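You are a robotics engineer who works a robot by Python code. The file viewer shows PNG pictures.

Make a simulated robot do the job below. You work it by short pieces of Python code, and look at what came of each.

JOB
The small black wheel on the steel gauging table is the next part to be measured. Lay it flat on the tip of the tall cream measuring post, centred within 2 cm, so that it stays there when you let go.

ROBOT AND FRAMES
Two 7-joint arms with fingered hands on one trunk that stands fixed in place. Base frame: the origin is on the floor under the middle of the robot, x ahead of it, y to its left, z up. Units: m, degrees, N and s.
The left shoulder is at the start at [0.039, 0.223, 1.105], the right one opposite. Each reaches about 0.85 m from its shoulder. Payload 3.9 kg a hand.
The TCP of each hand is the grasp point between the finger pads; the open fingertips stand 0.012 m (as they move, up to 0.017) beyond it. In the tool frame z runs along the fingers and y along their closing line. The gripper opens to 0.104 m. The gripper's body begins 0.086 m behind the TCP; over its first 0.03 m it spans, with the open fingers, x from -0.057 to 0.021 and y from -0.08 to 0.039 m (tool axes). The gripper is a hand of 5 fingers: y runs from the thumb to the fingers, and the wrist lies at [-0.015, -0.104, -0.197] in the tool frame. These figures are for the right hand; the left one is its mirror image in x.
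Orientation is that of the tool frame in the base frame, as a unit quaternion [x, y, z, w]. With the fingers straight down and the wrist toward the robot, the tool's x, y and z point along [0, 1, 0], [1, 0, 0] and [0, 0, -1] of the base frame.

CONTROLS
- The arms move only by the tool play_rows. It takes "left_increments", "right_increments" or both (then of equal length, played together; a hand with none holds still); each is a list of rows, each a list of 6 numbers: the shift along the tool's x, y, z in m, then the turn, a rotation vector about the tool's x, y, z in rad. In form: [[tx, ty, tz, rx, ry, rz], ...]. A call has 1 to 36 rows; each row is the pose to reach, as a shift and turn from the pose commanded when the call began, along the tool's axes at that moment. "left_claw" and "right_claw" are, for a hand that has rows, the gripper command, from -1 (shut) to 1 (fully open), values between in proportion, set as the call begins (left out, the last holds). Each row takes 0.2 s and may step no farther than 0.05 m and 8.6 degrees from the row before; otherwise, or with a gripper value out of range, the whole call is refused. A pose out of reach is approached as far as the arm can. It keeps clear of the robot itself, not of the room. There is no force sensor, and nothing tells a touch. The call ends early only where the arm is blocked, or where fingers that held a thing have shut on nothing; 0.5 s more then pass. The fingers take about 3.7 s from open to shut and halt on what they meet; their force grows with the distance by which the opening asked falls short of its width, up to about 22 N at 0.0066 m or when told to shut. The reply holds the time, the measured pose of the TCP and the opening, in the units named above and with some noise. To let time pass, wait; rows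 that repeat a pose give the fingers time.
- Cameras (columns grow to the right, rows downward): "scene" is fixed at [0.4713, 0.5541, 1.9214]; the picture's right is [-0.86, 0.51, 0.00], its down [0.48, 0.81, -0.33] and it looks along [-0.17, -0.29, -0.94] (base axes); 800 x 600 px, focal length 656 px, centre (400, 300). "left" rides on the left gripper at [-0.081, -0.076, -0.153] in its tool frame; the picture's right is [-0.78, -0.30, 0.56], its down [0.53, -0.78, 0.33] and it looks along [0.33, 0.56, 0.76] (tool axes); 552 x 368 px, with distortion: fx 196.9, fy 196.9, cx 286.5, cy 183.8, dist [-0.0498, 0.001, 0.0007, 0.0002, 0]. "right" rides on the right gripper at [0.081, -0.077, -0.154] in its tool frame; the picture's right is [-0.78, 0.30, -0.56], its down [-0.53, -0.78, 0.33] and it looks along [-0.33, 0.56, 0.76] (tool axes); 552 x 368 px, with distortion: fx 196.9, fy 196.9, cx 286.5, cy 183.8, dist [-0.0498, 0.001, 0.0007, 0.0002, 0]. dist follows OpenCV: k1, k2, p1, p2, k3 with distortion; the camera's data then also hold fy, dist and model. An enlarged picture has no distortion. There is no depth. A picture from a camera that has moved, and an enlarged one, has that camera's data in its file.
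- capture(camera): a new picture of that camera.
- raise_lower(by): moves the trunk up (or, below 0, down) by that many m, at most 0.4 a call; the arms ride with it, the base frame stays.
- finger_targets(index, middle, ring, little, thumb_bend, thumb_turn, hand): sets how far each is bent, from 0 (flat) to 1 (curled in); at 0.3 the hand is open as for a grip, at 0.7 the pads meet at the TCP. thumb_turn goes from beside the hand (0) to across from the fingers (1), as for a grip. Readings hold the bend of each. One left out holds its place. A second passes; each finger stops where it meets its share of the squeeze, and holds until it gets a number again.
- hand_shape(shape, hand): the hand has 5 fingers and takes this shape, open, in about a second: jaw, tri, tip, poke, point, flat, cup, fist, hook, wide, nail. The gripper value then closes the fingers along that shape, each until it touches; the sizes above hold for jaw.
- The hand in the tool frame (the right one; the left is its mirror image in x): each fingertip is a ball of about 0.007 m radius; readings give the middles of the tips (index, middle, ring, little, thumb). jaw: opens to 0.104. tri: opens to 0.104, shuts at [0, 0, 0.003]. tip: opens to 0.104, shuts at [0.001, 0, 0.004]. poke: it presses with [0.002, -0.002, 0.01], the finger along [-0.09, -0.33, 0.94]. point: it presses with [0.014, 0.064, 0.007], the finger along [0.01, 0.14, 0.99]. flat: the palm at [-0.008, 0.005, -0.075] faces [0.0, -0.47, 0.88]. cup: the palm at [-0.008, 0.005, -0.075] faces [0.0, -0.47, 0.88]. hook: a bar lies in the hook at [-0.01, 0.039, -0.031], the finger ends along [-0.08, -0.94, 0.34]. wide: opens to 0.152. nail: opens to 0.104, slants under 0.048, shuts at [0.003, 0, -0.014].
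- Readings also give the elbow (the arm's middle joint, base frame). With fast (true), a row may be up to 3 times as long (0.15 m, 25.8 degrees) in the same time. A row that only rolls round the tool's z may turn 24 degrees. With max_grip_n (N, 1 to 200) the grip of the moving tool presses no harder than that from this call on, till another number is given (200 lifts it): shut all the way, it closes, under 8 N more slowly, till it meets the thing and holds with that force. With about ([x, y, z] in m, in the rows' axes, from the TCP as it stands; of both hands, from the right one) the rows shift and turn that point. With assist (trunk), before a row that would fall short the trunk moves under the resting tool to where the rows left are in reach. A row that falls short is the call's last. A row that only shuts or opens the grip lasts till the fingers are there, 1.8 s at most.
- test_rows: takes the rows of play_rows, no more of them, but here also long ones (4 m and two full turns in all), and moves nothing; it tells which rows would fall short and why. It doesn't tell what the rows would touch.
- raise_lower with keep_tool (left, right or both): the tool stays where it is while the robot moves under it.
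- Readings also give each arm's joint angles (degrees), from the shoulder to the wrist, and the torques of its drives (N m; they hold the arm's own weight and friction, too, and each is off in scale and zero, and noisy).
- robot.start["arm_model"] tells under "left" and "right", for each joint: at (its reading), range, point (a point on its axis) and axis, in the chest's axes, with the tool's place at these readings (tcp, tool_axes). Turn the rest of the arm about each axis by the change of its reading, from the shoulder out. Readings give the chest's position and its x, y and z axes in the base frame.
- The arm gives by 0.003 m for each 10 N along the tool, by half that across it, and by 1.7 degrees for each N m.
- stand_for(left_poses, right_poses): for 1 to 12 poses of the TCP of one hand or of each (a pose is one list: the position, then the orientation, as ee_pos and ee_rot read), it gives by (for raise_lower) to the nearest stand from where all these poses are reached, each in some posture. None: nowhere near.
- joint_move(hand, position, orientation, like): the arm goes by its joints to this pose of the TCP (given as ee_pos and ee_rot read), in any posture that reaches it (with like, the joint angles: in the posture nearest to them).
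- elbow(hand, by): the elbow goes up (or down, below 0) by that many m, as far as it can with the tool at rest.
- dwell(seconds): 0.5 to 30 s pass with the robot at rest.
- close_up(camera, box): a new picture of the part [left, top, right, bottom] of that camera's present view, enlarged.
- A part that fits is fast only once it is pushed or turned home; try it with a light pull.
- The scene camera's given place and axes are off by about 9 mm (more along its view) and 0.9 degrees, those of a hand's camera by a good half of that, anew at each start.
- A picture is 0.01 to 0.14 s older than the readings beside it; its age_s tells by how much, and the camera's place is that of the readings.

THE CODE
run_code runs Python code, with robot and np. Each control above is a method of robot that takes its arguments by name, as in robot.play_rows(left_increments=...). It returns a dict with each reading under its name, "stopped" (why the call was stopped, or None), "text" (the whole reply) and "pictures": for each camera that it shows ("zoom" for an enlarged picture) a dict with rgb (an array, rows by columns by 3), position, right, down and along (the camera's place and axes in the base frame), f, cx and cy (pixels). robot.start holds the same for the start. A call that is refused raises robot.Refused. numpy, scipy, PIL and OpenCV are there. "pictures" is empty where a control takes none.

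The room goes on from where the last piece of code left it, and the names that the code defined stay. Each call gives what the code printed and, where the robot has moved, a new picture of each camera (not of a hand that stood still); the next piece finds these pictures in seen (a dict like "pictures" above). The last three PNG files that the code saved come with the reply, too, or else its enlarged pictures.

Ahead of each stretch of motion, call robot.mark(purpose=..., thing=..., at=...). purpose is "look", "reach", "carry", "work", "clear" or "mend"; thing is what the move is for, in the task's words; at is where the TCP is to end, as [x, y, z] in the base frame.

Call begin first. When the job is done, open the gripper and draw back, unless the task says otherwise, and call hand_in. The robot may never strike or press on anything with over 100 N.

Request:
begin()

```text
The code runs in /workdir/runs/start0.
time: 0.0
left_ee_pos: [0.3749, 0.426, 1.302]
left_ee_rot: [0.706, 0.708, -0.001, 0.0]
left_opening: 0.1038
left_shape: jaw
left_bend: [0.3, 0.3, 0.3, 0.3, 0.3, 0.97]
left_fingertips: [[-0.0059, 0.0579, 0.0031], [0.0113, 0.0593, 0.0041], [0.0282, 0.0604, 0.0003], [0.0431, 0.0566, -0.018], [0.0002, -0.0595, 0.0018]]
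left_joint angles: [9.3, 125.4, 36.1, 80.9, 118.9, -91.8, 12.0]
left_joint torques: [7.45, 16.56, 4.55, -3.71, -0.17, 1.06, -0.05]
left_elbow: [0.0412, 0.4809, 1.3042]
right_ee_pos: [0.364, 0.0616, 1.3298]
right_ee_rot: [0.708, 0.707, -0.001, 0.0]
right_opening: 0.1037
right_shape: jaw
right_bend: [0.3, 0.3, 0.3, 0.3, 0.3, 0.97]
right_fingertips: [[0.0066, 0.0577, 0.003], [-0.0111, 0.0584, 0.0045], [-0.0285, 0.0588, -0.0003], [-0.0423, 0.057, -0.0192], [0.0004, -0.0589, 0.0016]]
right_joint angles: [148.2, 1.7, -73.5, 67.5, -81.4, 111.1, -110.2]
right_joint torques: [9.38, 4.74, 3.67, -3.15, -0.81, -0.45, 0.02]
right_elbow: [0.234, -0.2134, 1.3693]
trunk travel left (down, up): [-0.225, 0.167]
chest position: [-0.0011, 0.0027, 1.1086]
chest axes: [[0.9949, 0.0002, -0.1006], [-0.0004, 1.0, -0.0022], [0.1006, 0.0022, 0.9949]]
at 0 s; pictures: scene, right, left
```

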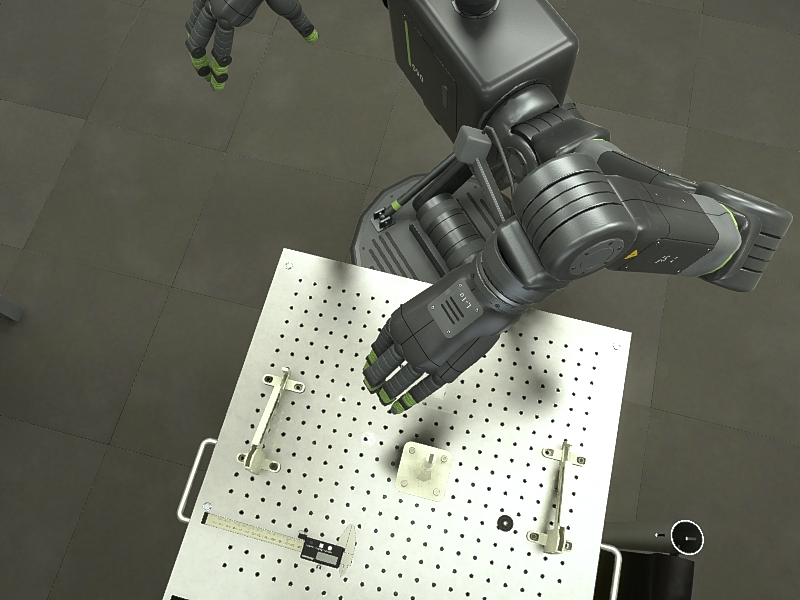

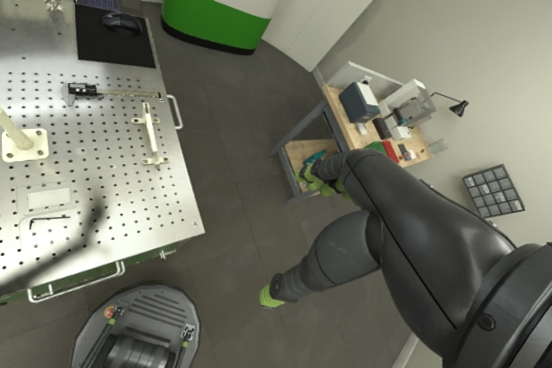

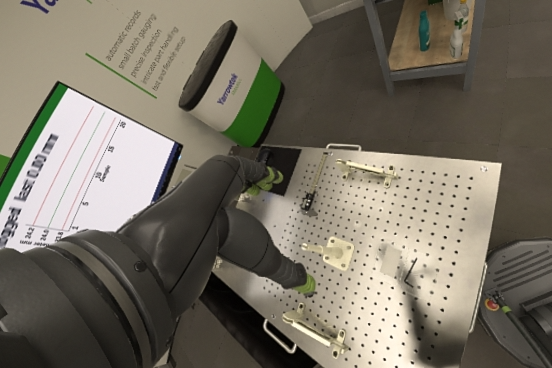

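```python
from PIL import Image
import json
S=robot.start
print(S.keys())
for k,p in S['pictures'].items():
    print(k,{a:(b if a!='rgb' else b.shape) for a,b in p.items()})
print(json.dumps(S['arm_model'],default=str))
z1=robot.close_up(camera='scene',box=[380,420,560,555])
z2=robot.close_up(camera='scene',box=[470,496,542,550])
z3=robot.close_up(camera='left',box=[270,215,390,295])
for z in (z1,z2,z3):
    print({a:(b if a!='rgb' else b.shape) for a,b in z['pictures']['zoom'].items()})
```

```text
dict_keys(['stopped', 'text', 'time', 'left_ee_pos', 'left_ee_rot', 'left_opening', 'left_shape', 'left_bend', 'left_fingertips', 'left_joint angles', 'left_joint torques', 'left_elbow', 'right_ee_pos', 'right_ee_rot', 'right_opening', 'right_shape', 'right_bend', 'right_fingertips', 'right_joint angles', 'right_joint torques', 'right_elbow', 'trunk travel left (down, up)', 'chest position', 'chest axes', 'pictures', 'arm_model'])
scene {'position': array([0.4713, 0.5541, 1.9214]), 'right': array([-0.8617,  0.5074,  0.    ]), 'down': array([ 0.4782,  0.8123, -0.3339]), 'along': array([-0.1694, -0.2877, -0.9426]), 'f': 655.6, 'cx': 400.0, 'cy': 300.0, 'age_s': 0.078, 'rgb': (600, 800, 3)}
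right {'position': array([0.288 , 0.1427, 1.4846]), 'right': array([ 0.2951, -0.7768,  0.5563]), 'down': array([-0.7776, -0.5336, -0.3326]), 'along': array([ 0.5552, -0.3344, -0.7615]), 'f': 196.9, 'cx': 286.5, 'cy': 183.8, 'fy': 196.9, 'dist': array([-0.0498,  0.001 ,  0.0007,  0.0002,  0.    ]), 'model': 'radial', 'age_s': 0.026, 'rgb': (368, 552, 3)}
left {'position': array([0.2989, 0.3451, 1.4556]), 'right': array([-0.2939, -0.7785, -0.5546]), 'down': array([-0.7783,  0.5318, -0.334 ]), 'along': array([ 0.5549,  0.3335, -0.7622]), 'f': 196.9, 'cx': 286.5, 'cy': 183.8, 'fy': 196.9, 'dist': array([-0.0498,  0.001 ,  0.0007,  0.0002,  0.    ]), 'model': 'radial', 'age_s': 0.036, 'rgb': (368, 552, 3)}
{"left": {"at": [9.3, 125.38, 36.09, 80.91, 118.87, -91.83, 12.05], "range": [[-66.0, 170.0], [-23.0, 147.0], [-147.0, 147.0], [2.0, 144.0], [-164.0, 164.0], [-115.0, 115.0], [-172.0, 172.0]], "point": [[0.0398, 0.1511, 0.0009], [0.0398, 0.2207, 0.0011], [0.0306, 0.3007, 0.0574], [0.0235, 0.4805, 0.2009], [0.0867, 0.4774, 0.2768], [0.2298, 0.4344, 0.418], [0.2672, 0.4345, 0.3777]], "axis": [[0.0002, -1.0, -0.0022], [0.9868, -0.0001, 0.1617], [0.0938, -0.8141, -0.5731], [0.6878, 0.4692, -0.5539], [-0.696, 0.2093, -0.6868], [-0.1513, -0.9778, -0.1447], [-0.6794, -0.0034, 0.7338]], "slides": [false, false, false, false, false, false, false], "tcp": [0.3537, 0.4201, 0.2323], "tool_axes": [[-0.0018, 1.0, 0.003], [0.9949, 0.0015, 0.101], [0.101, 0.0031, -0.9949]]}, "right": {"at": [148.22, 1.7, -73.53, 67.5, -81.43, 111.1, -110.21], "range": [[-66.0, 170.0], [-23.0, 147.0], [-147.0, 147.0], [2.0, 144.0], [-164.0, 164.0], [-115.0, 115.0], [-172.0, 172.0]], "point": [[0.0399, -0.1559, 0.0003], [0.0399, -0.2254, 0.0001], [0.0916, -0.2285, 0.0836], [0.2078, -0.2165, 0.282], [0.2185,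 -0.14, 0.3435], [0.2169, 0.0396, 0.4437], [0.2543, 0.0398, 0.4033]], "axis": [[0.0002, -1.0, -0.0022], [0.8501, 0.0013, -0.5266], [0.5264, -0.0313, 0.8497], [-0.8196, -0.2847, 0.4972], [-0.0077, 0.8732, 0.4873], [-0.6886, 0.3487, -0.6357], [0.6792, 0.0033, -0.7339]], "slides": [false, false, false, false, false, false, false], "tcp": [0.3407, 0.0554, 0.2581], "tool_axes": [[0.0003, 1.0, 0.0047], [0.9949, -0.0008, 0.1007], [0.1008, 0.0047, -0.9949]]}}
{'position': array([0.4713, 0.5541, 1.9214]), 'right': array([-0.8617,  0.5074,  0.    ]), 'down': array([ 0.4782,  0.8123, -0.3339]), 'along': array([-0.1694, -0.2877, -0.9426]), 'f': 2913.6, 'cx': 88.9, 'cy': -533.3, 'age_s': 0.078, 'rgb': (600, 800, 3)}
{'position': array([0.4713, 0.5541, 1.9214]), 'right': array([-0.8617,  0.5074,  0.    ]), 'down': array([ 0.4782,  0.8123, -0.3339]), 'along': array([-0.1694, -0.2877, -0.9426]), 'f': 7284.0, 'cx': -777.8, 'cy': -2177.8, 'age_s': 0.078, 'rgb': (600, 800, 3)}
{'position': array([0.2989, 0.3451, 1.4556]), 'right': array([-0.2939, -0.7785, -0.5546]), 'down': array([-0.7783,  0.5318, -0.334 ]), 'along': array([ 0.5549,  0.3335, -0.7622]), 'f': 878.9, 'cx': 75.2, 'cy': -139.3, 'age_s': 0.036, 'rgb': (372, 552, 3)}
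at 0 s; pictures: 002_zoom.png, 003_zoom.png, 004_zoom.png
```

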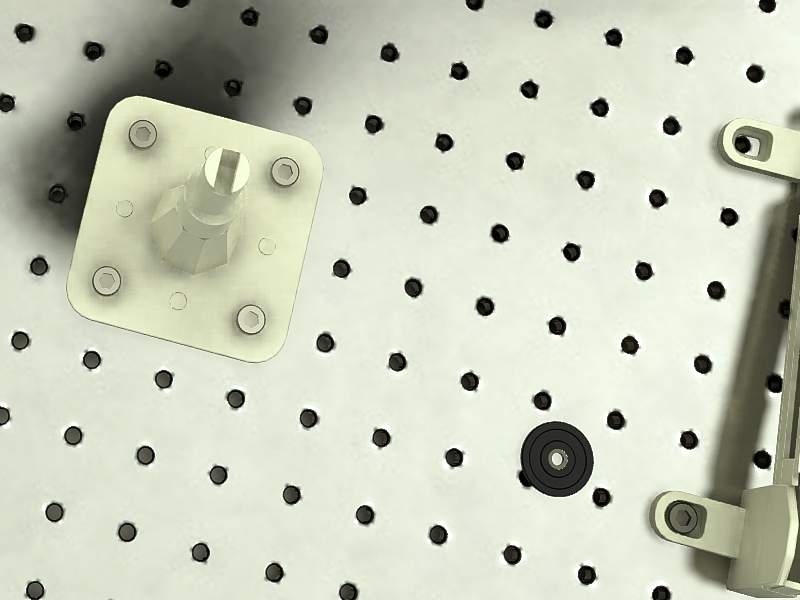

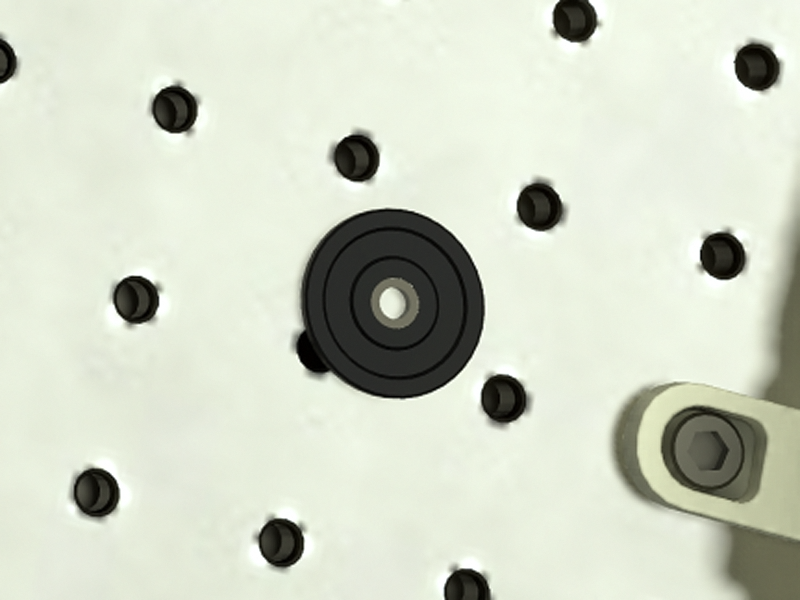

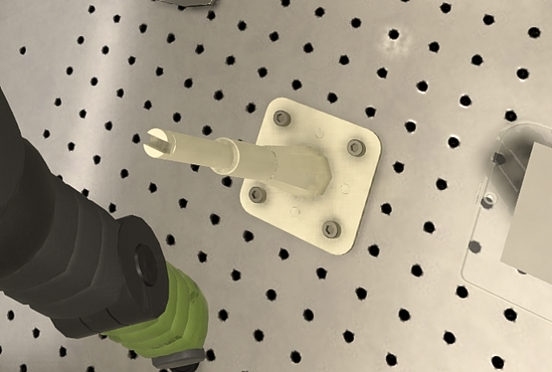

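```python
Z={}
Z['s_post']=robot.close_up(camera='scene',box=[385,435,473,501])['pictures']['zoom']
Z['l_post']=robot.close_up(camera='left',box=[290,226,362,274])['pictures']['zoom']
Z['r_post']=robot.close_up(camera='right',box=[0,95,120,175])['pictures']['zoom']
Z['s_wheel']=z2['pictures']['zoom'];Z['s1']=z1['pictures']['zoom'];Z['l1']=z3['pictures']['zoom']
for k,z in Z.items(): print(k,z['f'],z['cx'],z['cy'],z['rgb'].shape)
```

```text
s_post 5959.6 136.4 -1227.3 (600, 800, 3)
l_post 1480.9 -25.9 -317.8 (372, 552, 3)
r_post 659.3 1131.8 377.9 (372, 552, 3)
s_wheel 7284.0 -777.8 -2177.8 (600, 800, 3)
s1 2913.6 88.9 -533.3 (600, 800, 3)
l1 878.9 75.2 -139.3 (372, 552, 3)
at 0 s; pictures: 005_zoom.png, 006_zoom.png, 007_zoom.png
```

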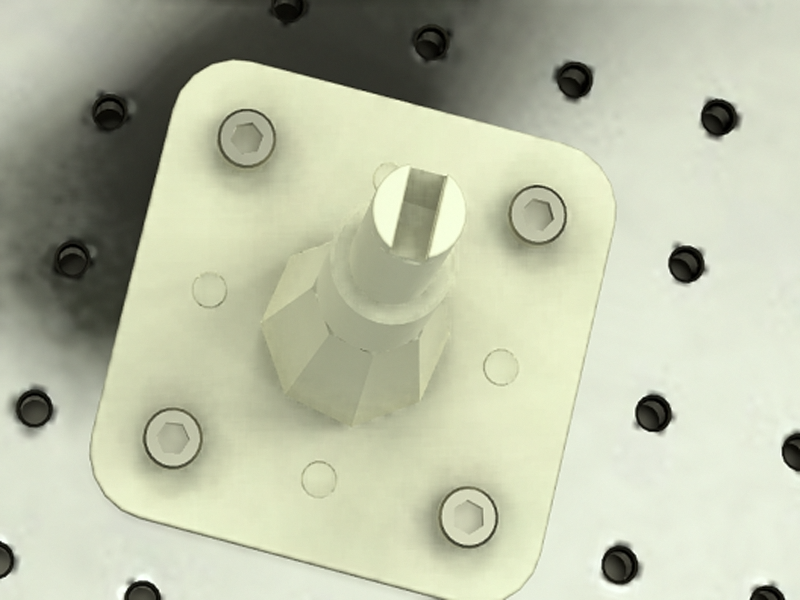

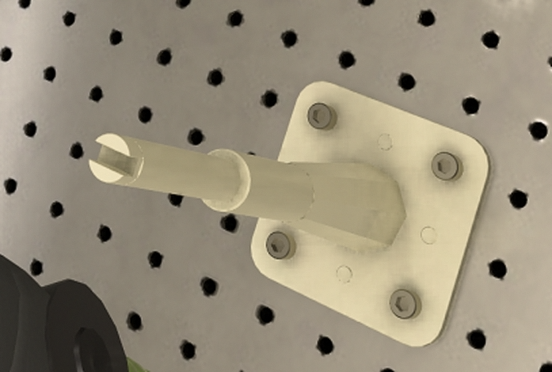

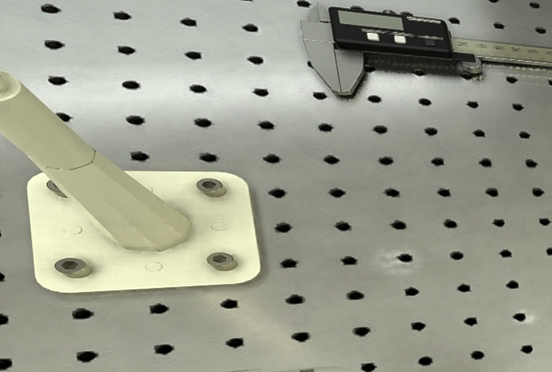

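```python
import cv2
from scipy.spatial.transform import Rotation as Rot
from scipy.optimize import least_squares
np.set_printoptions(precision=4,suppress=True,linewidth=150)
def norm_xy(p,uv):
    uv=np.atleast_2d(np.array(uv,float))
    if 'dist' in p and p['dist'] is not None:
        K=np.array([[p['f'],0,p['cx']],[0,p.get('fy',p['f']),p['cy']],[0,0,1]])
        return cv2.undistortPointsIter(uv.reshape(-1,1,2),K,np.array(p['dist']),None,None,(3,100,1e-9)).reshape(-1,2)
    return (uv-[p['cx'],p['cy']])/p['f']
def camR(p):
    M=np.array([p['right'],p['down'],p['along']]).T
    u,s,vt=np.linalg.svd(M); return u@vt
def ray(p,uv):
    xy=norm_xy(p,uv)[0]; d=camR(p)@np.r_[xy,1]; return np.array(p['position']),d/np.linalg.norm(d)
def tri(obs):
    A=np.zeros((3,3));b=np.zeros(3);rs=[ray(p,uv) for p,uv in obs]
    for o,d in rs:
        M=np.eye(3)-np.outer(d,d);A+=M;b+=M@o
    X=np.linalg.solve(A,b)
    return X,np.array([np.linalg.norm(np.cross(X-o,d)) for o,d in rs])
def onz(p,uv,z):
    o,d=ray(p,uv); return o+d*(z-o[2])/d[2]
def proj(p,X):
    X=np.atleast_2d(X); c=(X-p['position'])@camR(p)
    if 'dist' in p and p['dist'] is not None:
        K=np.array([[p['f'],0,p['cx']],[0,p.get('fy',p['f']),p['cy']],[0,0,1]])
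        return cv2.projectPoints(c.reshape(-1,1,3),np.zeros(3),np.zeros(3),K,np.array(p['dist']))[0].reshape(-1,2)
    return c[:,:2]/c[:,2:]*p['f']+[p['cx'],p['cy']]
s,l,r=Z['s_post'],Z['l_post'],Z['r_post']
print('A',tri([(s,(246,137)),(l,(445,165)),(r,(220,260))]))
print('B',tri([(s,(538,213)),(l,(403,303)),(r,(70,265))]))
print('C',tri([(s,(468,517)),(l,(278,244))]))
print('D',tri([(s,(173,437)),(l,(320,116)),(r,(209,185))]))
print('tip',tri([(s,(419,212)),(l,(113,158))]))
for k,p in S['pictures'].items():
    Image.fromarray(p['rgb']).resize((p['rgb'].shape[1]*2,p['rgb'].shape[0]*2),Image.LANCZOS).save(f'big_{k}.png')
```

```text
A (array([0.3993, 0.4671, 0.9257]), array([0.0039, 0.0098, 0.0065]))
B (array([0.3651, 0.5012, 0.9268]), array([0.0037, 0.0095, 0.0065]))
C (array([0.3991, 0.5338, 0.9515]), array([0., 0.]))
D (array([0.4334, 0.5013, 0.926 ]), array([0.0032, 0.0085, 0.0058]))
tip (array([0.3981, 0.501 , 1.1237]), array([0.0009, 0.0009]))
at 0 s; pictures: big_scene.png, big_right.png, big_left.png
```

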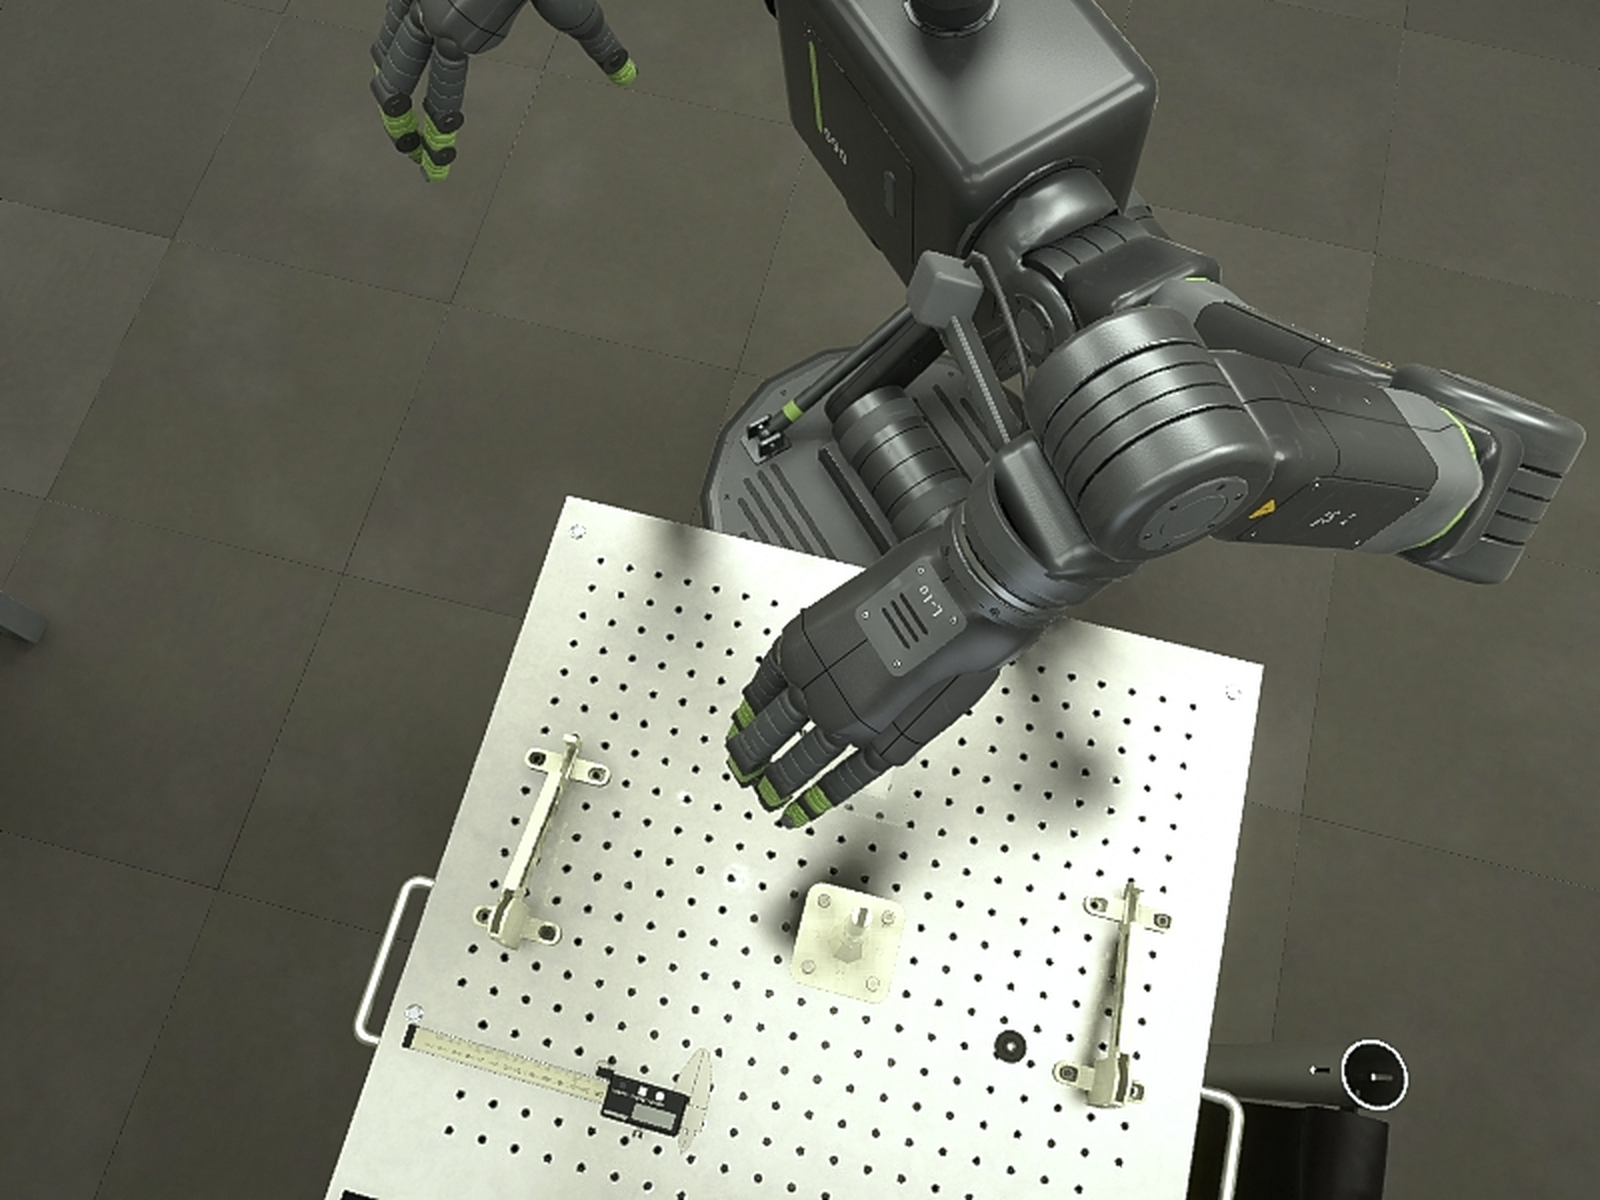

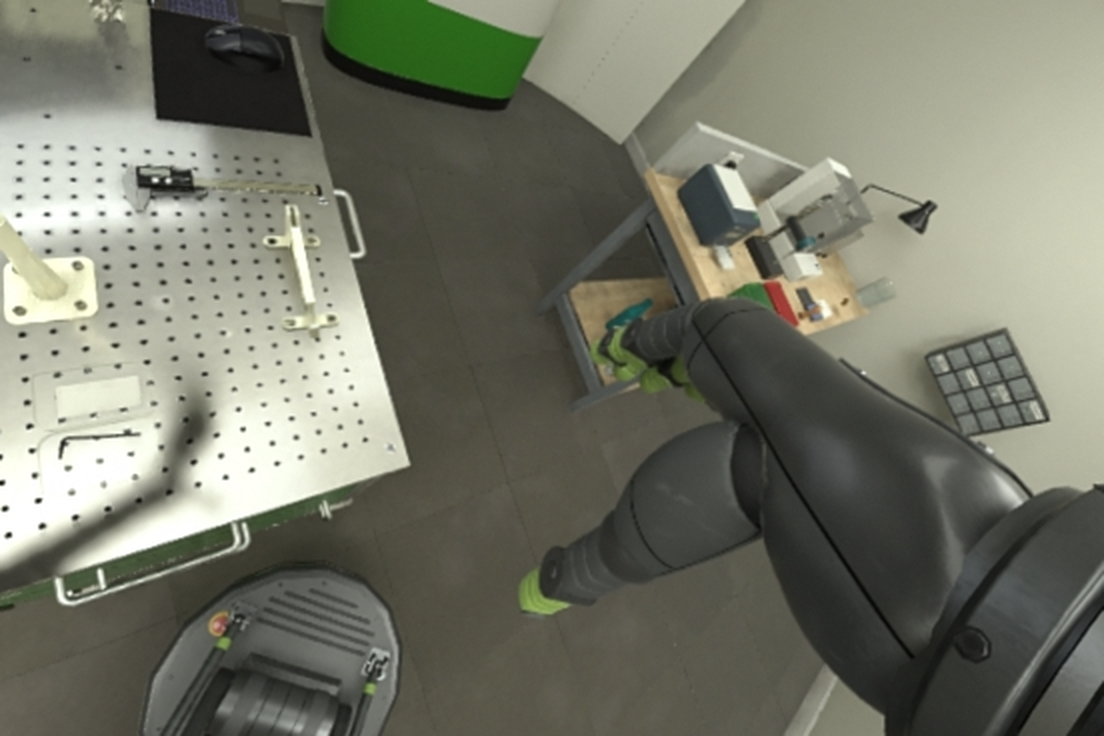

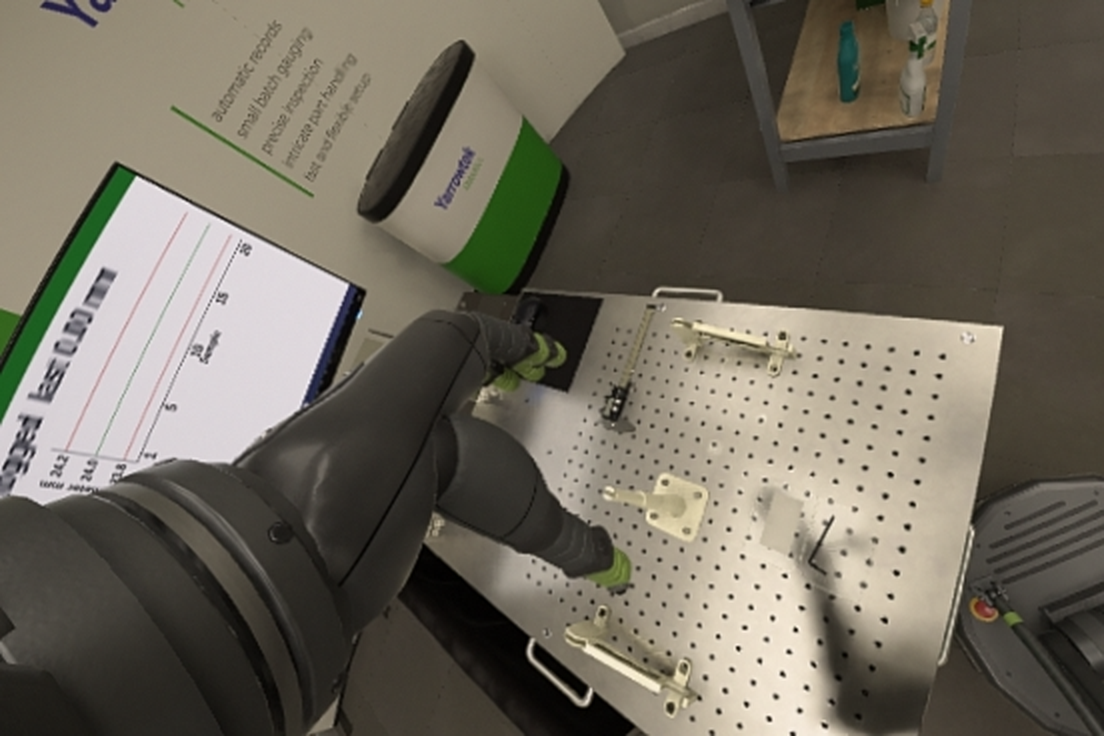

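```python
def zoom(cam,box): return robot.close_up(camera=cam,box=[int(b) for b in box])['pictures']['zoom']
T0={'scene':[zoom('scene',b) for b in ([170,240,410,420],[400,270,640,450],[170,420,410,600],[400,420,640,600])],
    'left':[zoom('left',b) for b in ([280,140,400,220],[380,150,500,230],[280,215,400,295],[380,220,500,300],[340,288,460,368])],
    'right':[zoom('right',b) for b in ([0,60,120,140],[80,60,200,140],[0,135,120,215],[80,135,200,215],[0,200,120,280],[80,190,200,270])]}
def holes(p,amin=12,amax=3000,k=None):
    g=cv2.cvtColor(p['rgb'],cv2.COLOR_RGB2GRAY)
    k=k or 31
    bg=cv2.medianBlur(g,k).astype(float)
    m=((g<0.55*bg)&(bg>60)).astype(np.uint8)
    cs,_=cv2.findContours(m,cv2.RETR_EXTERNAL,cv2.CHAIN_APPROX_NONE)
    out=[]
    H,W=g.shape
    for c in cs:
        x,y,w,h=cv2.boundingRect(c)
        if x<=1 or y<=1 or x+w>=W-1 or y+h>=H-1: continue
        mm=np.zeros((h,w),np.uint8); cv2.drawContours(mm,[c-[x,y]],-1,1,-1)
        a=mm.sum()
        if a<amin or a>amax: continue
        hull=cv2.contourArea(cv2.convexHull(c))
        if hull<=0 or cv2.contourArea(c)/hull<0.8: continue
        ys,xs=np.nonzero(mm); ev=np.linalg.eigvalsh(np.cov(xs,ys))
        if ev[1]>7*ev[0]: continue
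        out.append((x+xs.mean()+0.5,y+ys.mean()+0.5,a))
    return np.array(out).reshape(-1,3)
import matplotlib
```

```text
Traceback (most recent call last):
  File "code4", line 26, in <module>
    import matplotlib
ModuleNotFoundError: No module named 'matplotlib'
at 0 s; pictures: 020_zoom.png, 021_zoom.png, 022_zoom.png
```

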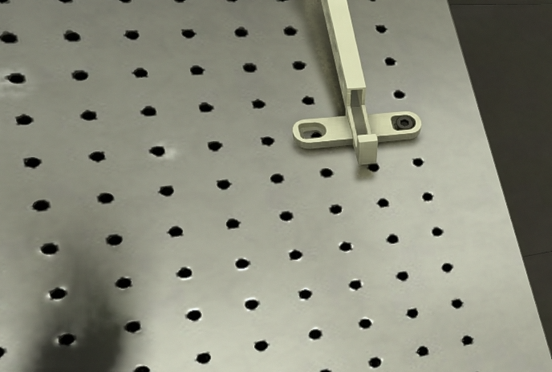

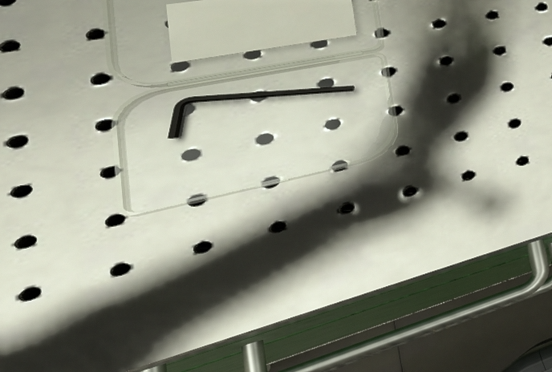

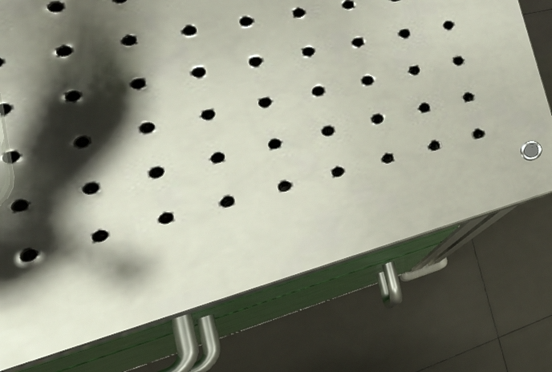

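```python
PITCH=0.025
def hole_xy(pics,**kw):
    return np.vstack([norm_xy(p,h[:,:2]) for p in pics for h in [holes(p,**kw)] if len(h)])
def fit_grid(xy,R,t,center=(0,0),radii=(0.08,0.11,0.15,0.2,0.3,0.5,0.5),tol=0.3,verbose=True):
    # R,t: camera pose in table frame (cam->table)
    for ii,rad in enumerate(radii):
        d=np.c_[xy,np.ones(len(xy))]@R.T
        P=t+d*(-t[2]/d[:,2:3])
        G=np.round(P[:,:2]/PITCH); e=np.linalg.norm(P[:,:2]/PITCH-G,axis=1)
        ok=(np.linalg.norm(P[:,:2]-center,axis=1)<rad)&(e<(tol if ii<2 else 0.08))
        X=np.c_[G[ok]*PITCH,np.zeros(ok.sum())]
        def res(v):
            Rn=Rot.from_rotvec(v[:3]).as_matrix()@R; c=(X-(t+v[3:]))@Rn
            return np.r_[((c[:,:2]/c[:,2:]-xy[ok])/3e-4).ravel(),v[:3]/0.05,v[3:]/0.05]
        o=least_squares(res,np.zeros(6),loss='soft_l1'); v=o.x
        R=Rot.from_rotvec(v[:3]).as_matrix()@R; t=t+v[3:]
    if verbose: print(' n',ok.sum(),'of',len(xy),'rms mrad',np.sqrt(np.mean(o.fun[:-6]**2))*0.3,'range',G[ok].min(0),G[ok].max(0))
    return R,t,X,xy[ok]
# table frame: X = v=(1,1)/sqrt2 , Y = u=(-1,1)/sqrt2
Rt0=Rot.from_euler('z',45,degrees=True).as_matrix()
anch={'scene':(s,(246,137)),'left':(l,(445,165)),'right':(r,(220,260))}
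CAM0={}
for cam in T0:
    p,uv=anch[cam]
    A=onz(p,uv,0.93); org=A-Rt0@np.array([-0.025,-0.025,0.01])
    R=Rt0.T@camR(p); t=Rt0.T@(p['position']-org)
    xy=hole_xy(T0[cam],k=41)
    R,t,X,xyo=fit_grid(xy,R,t)
    CAM0[cam]=(R,t,X,xyo)
    Rbt=camR(p)@R.T; ob=p['position']-Rbt@t
    print(cam,'cam in table',t,'table origin in base',ob,'rpy',Rot.from_matrix(Rbt).as_euler('xyz',degrees=True))
def astable(p,R,t):
    q=dict(p); q['position']=t; q['right'],q['down'],q['along']=R.T; return q
st,lt,rt=[astable(p,*CAM0[c][:2]) for p,c in ((s,'scene'),(l,'left'),(r,'right'))]
print('A',tri([(st,(246,137)),(lt,(445,165)),(rt,(220,260))]))
print('B',tri([(st,(538,213)),(lt,(403,303)),(rt,(70,265))]))
print('C',tri([(st,(468,517)),(lt,(278,244))]))
print('D',tri([(st,(173,437)),(lt,(320,116)),(rt,(209,185))]))
print('tip',tri([(st,(419,212)),(lt,(113,158))]))
```

```text
n 300 of 312 rms mrad 0.16845525412130255 range [-10. -11.] [8. 9.]
scene cam in table [ 0.0902 -0.0265  1.0262] table origin in base [0.395  0.4989 0.8952] rpy [-0.6405  0.1543 45.0759]
 n 314 of 323 rms mrad 0.5159780921159332 range [-10. -11.] [8. 9.]
left cam in table [-0.2037 -0.0441  0.5667] table origin in base [0.4085 0.5199 0.8882] rpy [ 0.2675  0.2756 44.8389]
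 n 305 of 312 rms mrad 0.6944565721877494 range [-10. -11.] [8. 2.]
right cam in table [-0.3398 -0.1797  0.5786] table origin in base [0.3987 0.5045 0.902 ] rpy [-0.3733  0.4823 45.2826]
A (array([-0.0256, -0.0266,  0.01  ]), array([0.0001, 0.0003, 0.0003]))
B (array([-0.0257,  0.0233,  0.0109]), array([0.0001, 0.0001, 0.0001]))
C (array([0.0245, 0.0233, 0.0105]), array([0.0001, 0.0001]))
D (array([ 0.0243, -0.0265,  0.0102]), array([0.    , 0.0001, 0.    ]))
tip (array([-0.0005, -0.0014,  0.1969]), array([0., 0.]))
at 0 s; pictures: none, as the robot has not moved
```

```python
sw=astable(Z['s_wheel'],*CAM0['scene'][:2])
for h in (0.005,0.01):
    print('wheel',onz(sw,(395,303),h),[onz(sw,uv,h) for uv in ((303,303),(485,303),(394,209),(394,398))])
print('tip edge',[onz(st,uv,0.197) for uv in ((373,212),(466,212),(408,166),(392,251),(447,176),(428,259))])
za=zoom('scene',[500,425,680,560]); zb=zoom('left',[270,285,375,365]); zc=zoom('scene',[170,0,330,120])
```

```text
wheel [0.042  0.1328 0.005 ] [array([0.0451, 0.121 , 0.005 ]), array([0.039 , 0.1444, 0.005 ]), array([0.0304, 0.1304, 0.005 ]), array([0.0537, 0.1351, 0.005 ])]
wheel [0.0423 0.1321 0.01  ] [array([0.0453, 0.1203, 0.01  ]), array([0.0393, 0.1436, 0.01  ]), array([0.0307, 0.1296, 0.01  ]), array([0.0539, 0.1343, 0.01  ])]
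tip edge [array([ 0.001 , -0.0075,  0.197 ]), array([-0.0021,  0.0047,  0.197 ]), array([-0.0061, -0.0043,  0.197 ]), array([ 0.0054, -0.0038,  0.197 ]), array([-0.0061,  0.0011,  0.197 ]), array([0.0052, 0.0012, 0.197 ])]
at 0 s; pictures: 023_zoom.png, 024_zoom.png, 025_zoom.png
```

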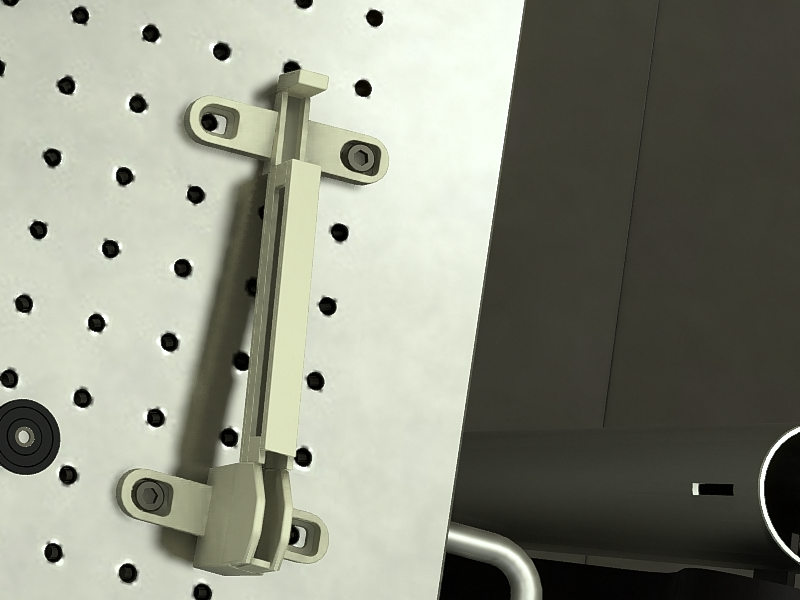

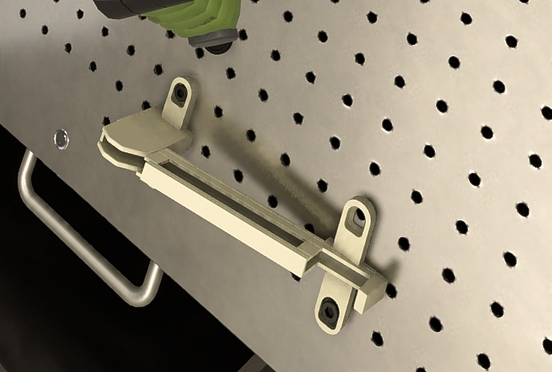

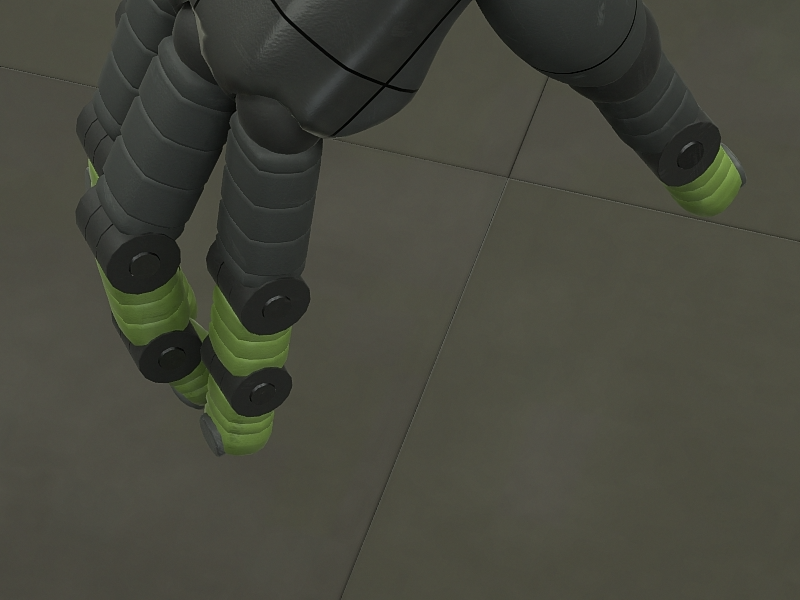

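```python
a_=astable(za,*CAM0['scene'][:2]); b_=astable(zb,*CAM0['left'][:2])
print('rail top',tri([(a_,(321,165)),(b_,(305,276))]),tri([(a_,(296,456)),(b_,(141,180))]))
print('ear',tri([(a_,(291,510)),(b_,(105,157))]))
print('foot',onz(a_,(117,490),0.005))
zd=zoom('scene',[560,420,800,600]); ze=zoom('left',[150,240,342,368])
def gam(im,g=0.5): return (255*(im/255.)**g).astype(np.uint8)
Image.fromarray(gam(zd['rgb'])).save('a.png'); Image.fromarray(gam(ze['rgb'])).resize((1104,744)).save('b.png')
```

```text
rail top (array([-0.0646,  0.206 ,  0.0364]), array([0.0005, 0.0005])) (array([0.0295, 0.206 , 0.0685]), array([0., 0.]))
ear (array([0.0469, 0.2015, 0.0862]), array([0.0013, 0.0013]))
foot [0.0508 0.1657 0.005 ]
at 0 s; pictures: a.png, b.png
```

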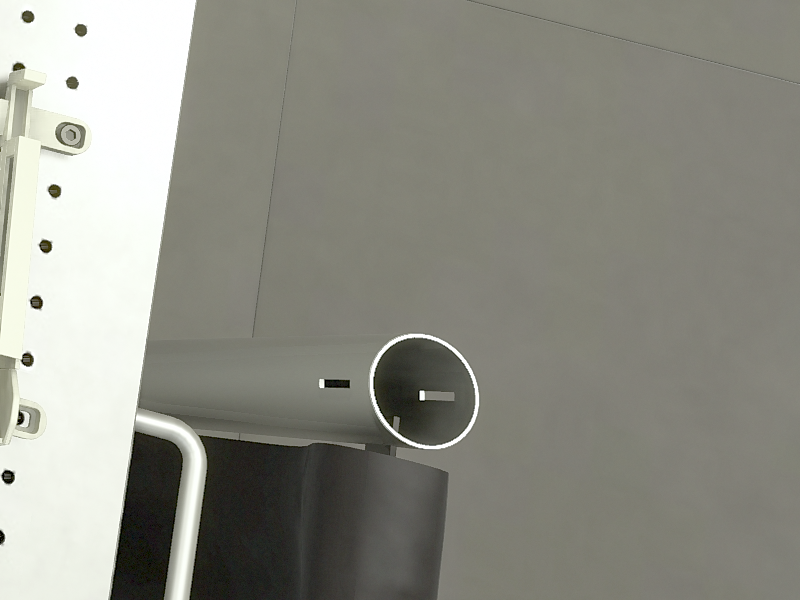

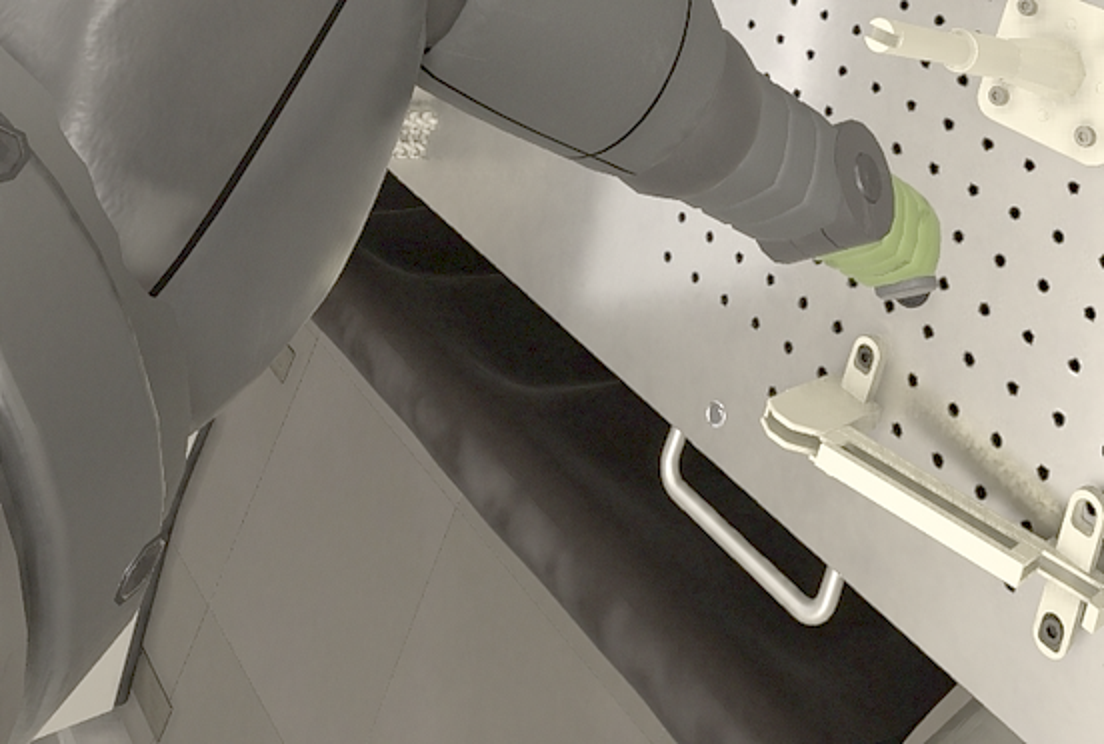

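```python
d_=astable(zd,*CAM0['scene'][:2]); e_=astable(ze,*CAM0['left'][:2])
for h in (-0.2,-0.1,0,0.05,0.1,0.15,0.2):
    print(h,onz(d_,(448,470),h),onz(d_,(438,600),h),onz(e_,(156,159),h),onz(e_,(335,372),h),'tube',onz(d_,(424,391),h))
ORG=np.array([0.402,0.509,0.895])
def t2b(x): return ORG+Rt0@np.array(x)
Wt=np.array([0.0423,0.1321,0.005])
print(t2b(Wt))
def Rdown(yaw): return Rot.from_euler('z',yaw,degrees=True).as_matrix()@np.array([[0,1,0],[1,0,0],[0,0,-1.]])
p0=np.array(S['left_ee_pos']);R0=Rot.from_quat(S['left_ee_rot']).as_matrix()
def rows_from(p0,R0,poses): return [np.r_[R0.T@(p-p0),Rot.from_matrix(R0.T@R).as_rotvec()].tolist() for p,R in poses]
W=t2b(Wt)
for yaw in (0,15,30,45):
    Rg=Rdown(yaw)
    poses=[(W+[0,0,0.25],Rg),(W+[0,0,0.003],Rg),(W+[0,0,0.24],Rg),(ORG+[0,0,0.24],Rg),(ORG+[0,0,0.2],Rg)]
    print(yaw,robot.test_rows(left_increments=rows_from(p0,R0,poses))['text'])
```

```text
-0.2 [ 0.0112  0.4972 -0.2   ] [ 0.075   0.4987 -0.2   ] [ 0.7479  0.5571 -0.2   ] [ 0.1946  0.557  -0.2   ] tube [-0.0248  0.4807 -0.2   ]
-0.1 [ 0.0176  0.4545 -0.1   ] [ 0.0763  0.4559 -0.1   ] [ 0.6237  0.4787 -0.1   ] [ 0.1426  0.4786 -0.1   ] tube [-0.0154  0.4393 -0.1   ]
0 [0.0241 0.4117 0.    ] [0.0775 0.4131 0.    ] [0.4996 0.4003 0.    ] [0.0907 0.4002 0.    ] tube [-0.006  0.398  0.   ]
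0.05 [0.0273 0.3904 0.05  ] [0.0781 0.3916 0.05  ] [0.4376 0.3611 0.05  ] [0.0647 0.361  0.05  ] tube [-0.0013  0.3773  0.05  ]
0.1 [0.0305 0.369  0.1   ] [0.0787 0.3702 0.1   ] [0.3755 0.3219 0.1   ] [0.0387 0.3218 0.1   ] tube [0.0034 0.3566 0.1   ]
0.15 [0.0337 0.3477 0.15  ] [0.0794 0.3488 0.15  ] [0.3135 0.2827 0.15  ] [0.0128 0.2826 0.15  ] tube [0.0081 0.3359 0.15  ]
0.2 [0.037  0.3263 0.2   ] [0.08   0.3274 0.2   ] [0.2514 0.2434 0.2   ] [-0.0132  0.2434  0.2   ] tube [0.0127 0.3152 0.2   ]
[0.3385 0.6323 0.9   ]
0 every row is in reach
left fingertips at the last pose, as now bent (base frame): [[0.46, 0.502, 1.093], [0.461, 0.519, 1.092], [0.462, 0.536, 1.096], [0.459, 0.551, 1.115], [0.343, 0.508, 1.094]]
15 every row is in reach
left fingertips at the last pose, as now bent (base frame): [[0.46, 0.517, 1.093], [0.456, 0.533, 1.092], [0.453, 0.55, 1.096], [0.446, 0.564, 1.115], [0.345, 0.492, 1.094]]
30 every row is in reach
left fingertips at the last pose, as now bent (base frame): [[0.455, 0.531, 1.093], [0.448, 0.547, 1.092], [0.44, 0.562, 1.096], [0.43, 0.573, 1.115], [0.351, 0.478, 1.094]]
45 every row is in reach
left fingertips at the last pose, as now bent (base frame): [[0.447, 0.544, 1.093], [0.436, 0.557, 1.092], [0.425, 0.57, 1.096], [0.412, 0.578, 1.115], [0.36, 0.466, 1.094]]
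at 0 s; pictures: scene
```

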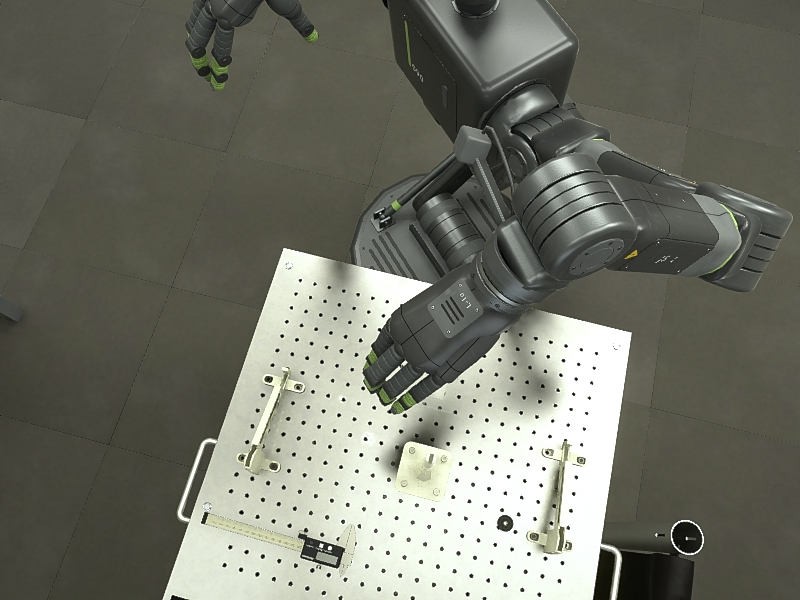

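```python
cmd={'p':p0.copy(),'R':R0.copy()}
LOG=[]
def ease(n): 
    t=np.arange(1,n+1)/n; return 3*t**2-2*t**3
def bez(P,t):
    P=[np.array(x,float) for x in P]
    while len(P)>1: P=[(1-t)*a+t*b for a,b in zip(P[:-1],P[1:])]
    return P[0]
def path(ctrl,R1,n):
    rv=Rot.from_matrix(cmd['R'].T@R1).as_rotvec()
    return [(bez([cmd['p']]+list(ctrl),t),cmd['R']@Rot.from_rotvec(rv*t).as_matrix()) for t in ease(n)]
def show(o):
    for k in ('stopped','time','left_ee_pos','left_ee_rot','left_opening','left_shape','left_bend','left_fingertips','left_joint angles','left_joint torques','left_elbow','chest position'): print(k,o.get(k))
def play(poses,**kw):
    o=robot.play_rows(left_increments=rows_from(cmd['p'],cmd['R'],poses),**kw)
    cmd['p'],cmd['R']=np.array(poses[-1][0]),poses[-1][1]
    LOG.append(o); show(o); print('cmd',cmd['p']); return o
Rg=Rdown(8)
H=np.array([W[0],W[1],1.01])
robot.mark(purpose='reach',thing='small black wheel',at=H.tolist())
o=play(path([[0.345,0.632,1.26],H],Rg,15))
```

```text
stopped None
time 4.2
left_ee_pos [0.3395, 0.6299, 1.0126]
left_ee_rot [0.656, 0.754, 0.0, 0.0]
left_opening 0.104
left_shape jaw
left_bend [0.3, 0.3, 0.3, 0.3, 0.3, 0.97]
left_fingertips [[-0.0059, 0.0579, 0.0031], [0.0113, 0.0593, 0.0041], [0.0282, 0.0604, 0.0003], [0.0431, 0.0566, -0.018], [0.0002, -0.0595, 0.0018]]
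left_joint angles [8.6, 65.8, 51.6, 93.2, 65.5, -103.9, -11.2]
left_joint torques [7.7, 24.13, 3.79, 3.59, 0.12, 0.96, -0.04]
left_elbow [0.0564, 0.527, 0.9866]
chest position [-0.0006, 0.0027, 1.1097]
cmd [0.3385 0.6323 1.01  ]
at 4 s; pictures: scene, left
```

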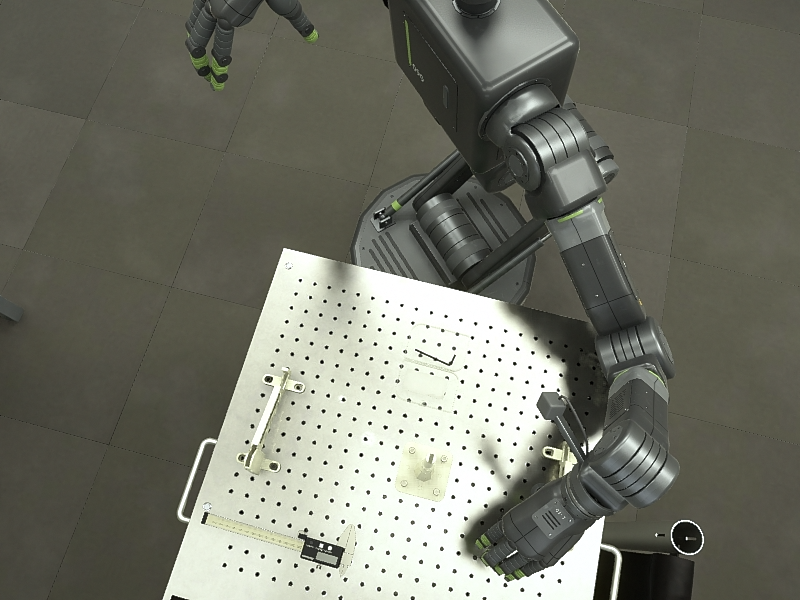

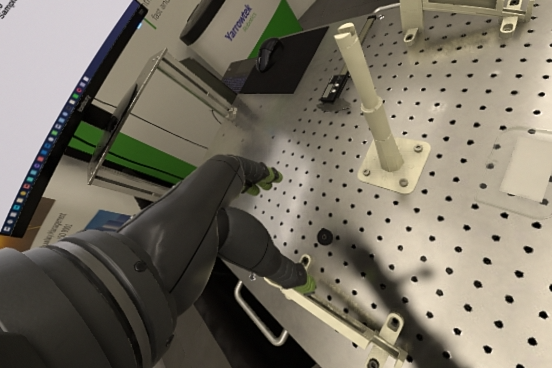

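```python
def zoomr(cam,box):
    o=robot.close_up(camera=cam,box=[int(b) for b in box]); p=o['pictures']['zoom']; p['read']=o; return p
print(robot.capture(camera='left')['text'])
T1=[zoomr('left',b) for b in ([270,100,420,200],[400,40,550,140],[300,190,450,290],[400,200,550,300],[400,268,550,368])]
for p in T1: print(p['position'],p['along'],p['right'])
def calib(pics,Rbt,ob,center,**kw):
    p=pics[0]
    R=Rbt.T@camR(p); t=Rbt.T@(p['position']-ob)
    xy=hole_xy(pics,k=61)
    R,t,X,xyo=fit_grid(xy,R,t,center=center,**kw)
    Rm=Rot.from_matrix([camR(q) for q in pics]).mean().as_matrix(); pm=np.mean([q['position'] for q in pics],0)
    Rbt=Rm@R.T; ob=pm-Rbt@t
    print('cam in table',t,'table origin in base',ob,'rpy',Rot.from_matrix(Rbt).as_euler('xyz',degrees=True))
    return dict(R=R,t=t,X=X,xy=xyo,Rbt=Rbt,ob=ob,Rm=Rm,pm=pm)
V0=calib(T0['left'],Rot.from_euler('xyz',[0.2675,0.2756,44.8389],degrees=True).as_matrix(),np.array([0.4085,0.5199,0.8882]),(0,0))
V1=calib(T1,Rt0,np.array([0.406,0.517,0.889]),(0,0.08))
w1=zoomr('left',[301,221,349,253]); p1=zoomr('left',[315,15,381,59]); f1=zoomr('left',[235,150,310,200])
print('tip pred',proj(astable(p1,V1['R'],V1['t']),[-0.0005,-0.0014,0.1969]),'wheel pred',proj(astable(w1,V1['R'],V1['t']),[0.0423,0.1321,0.01]))
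```

```text
taken
[0.2763 0.5411 1.1647] [ 0.5057  0.4058 -0.7613] [-0.1863 -0.8103 -0.5558]
[0.2763 0.5411 1.1647] [ 0.5057  0.4058 -0.7613] [-0.1863 -0.8103 -0.5558]
[0.2763 0.5411 1.1647] [ 0.5057  0.4058 -0.7613] [-0.1863 -0.8103 -0.5558]
[0.2763 0.5411 1.1647] [ 0.5057  0.4058 -0.7613] [-0.1863 -0.8103 -0.5558]
[0.2763 0.5411 1.1647] [ 0.5057  0.4058 -0.7613] [-0.1863 -0.8103 -0.5558]
 n 311 of 317 rms mrad 0.4945393782010929 range [-10. -11.] [8. 9.]
cam in table [-0.2037 -0.0441  0.5667] table origin in base [0.4085 0.5199 0.8882] rpy [ 0.2681  0.2768 44.8381]
 n 163 of 171 rms mrad 0.5280952199685062 range [-7. -8.] [10.  8.]
cam in table [-0.0811  0.1087  0.2764] table origin in base [0.4087 0.5209 0.8874] rpy [ 0.2337  0.2935 44.8   ]
tip pred [[246.2124 166.2707]] wheel pred [[247.2432 171.3718]]
at 4 s; pictures: 041_zoom.png, 042_zoom.png, 043_zoom.png
```

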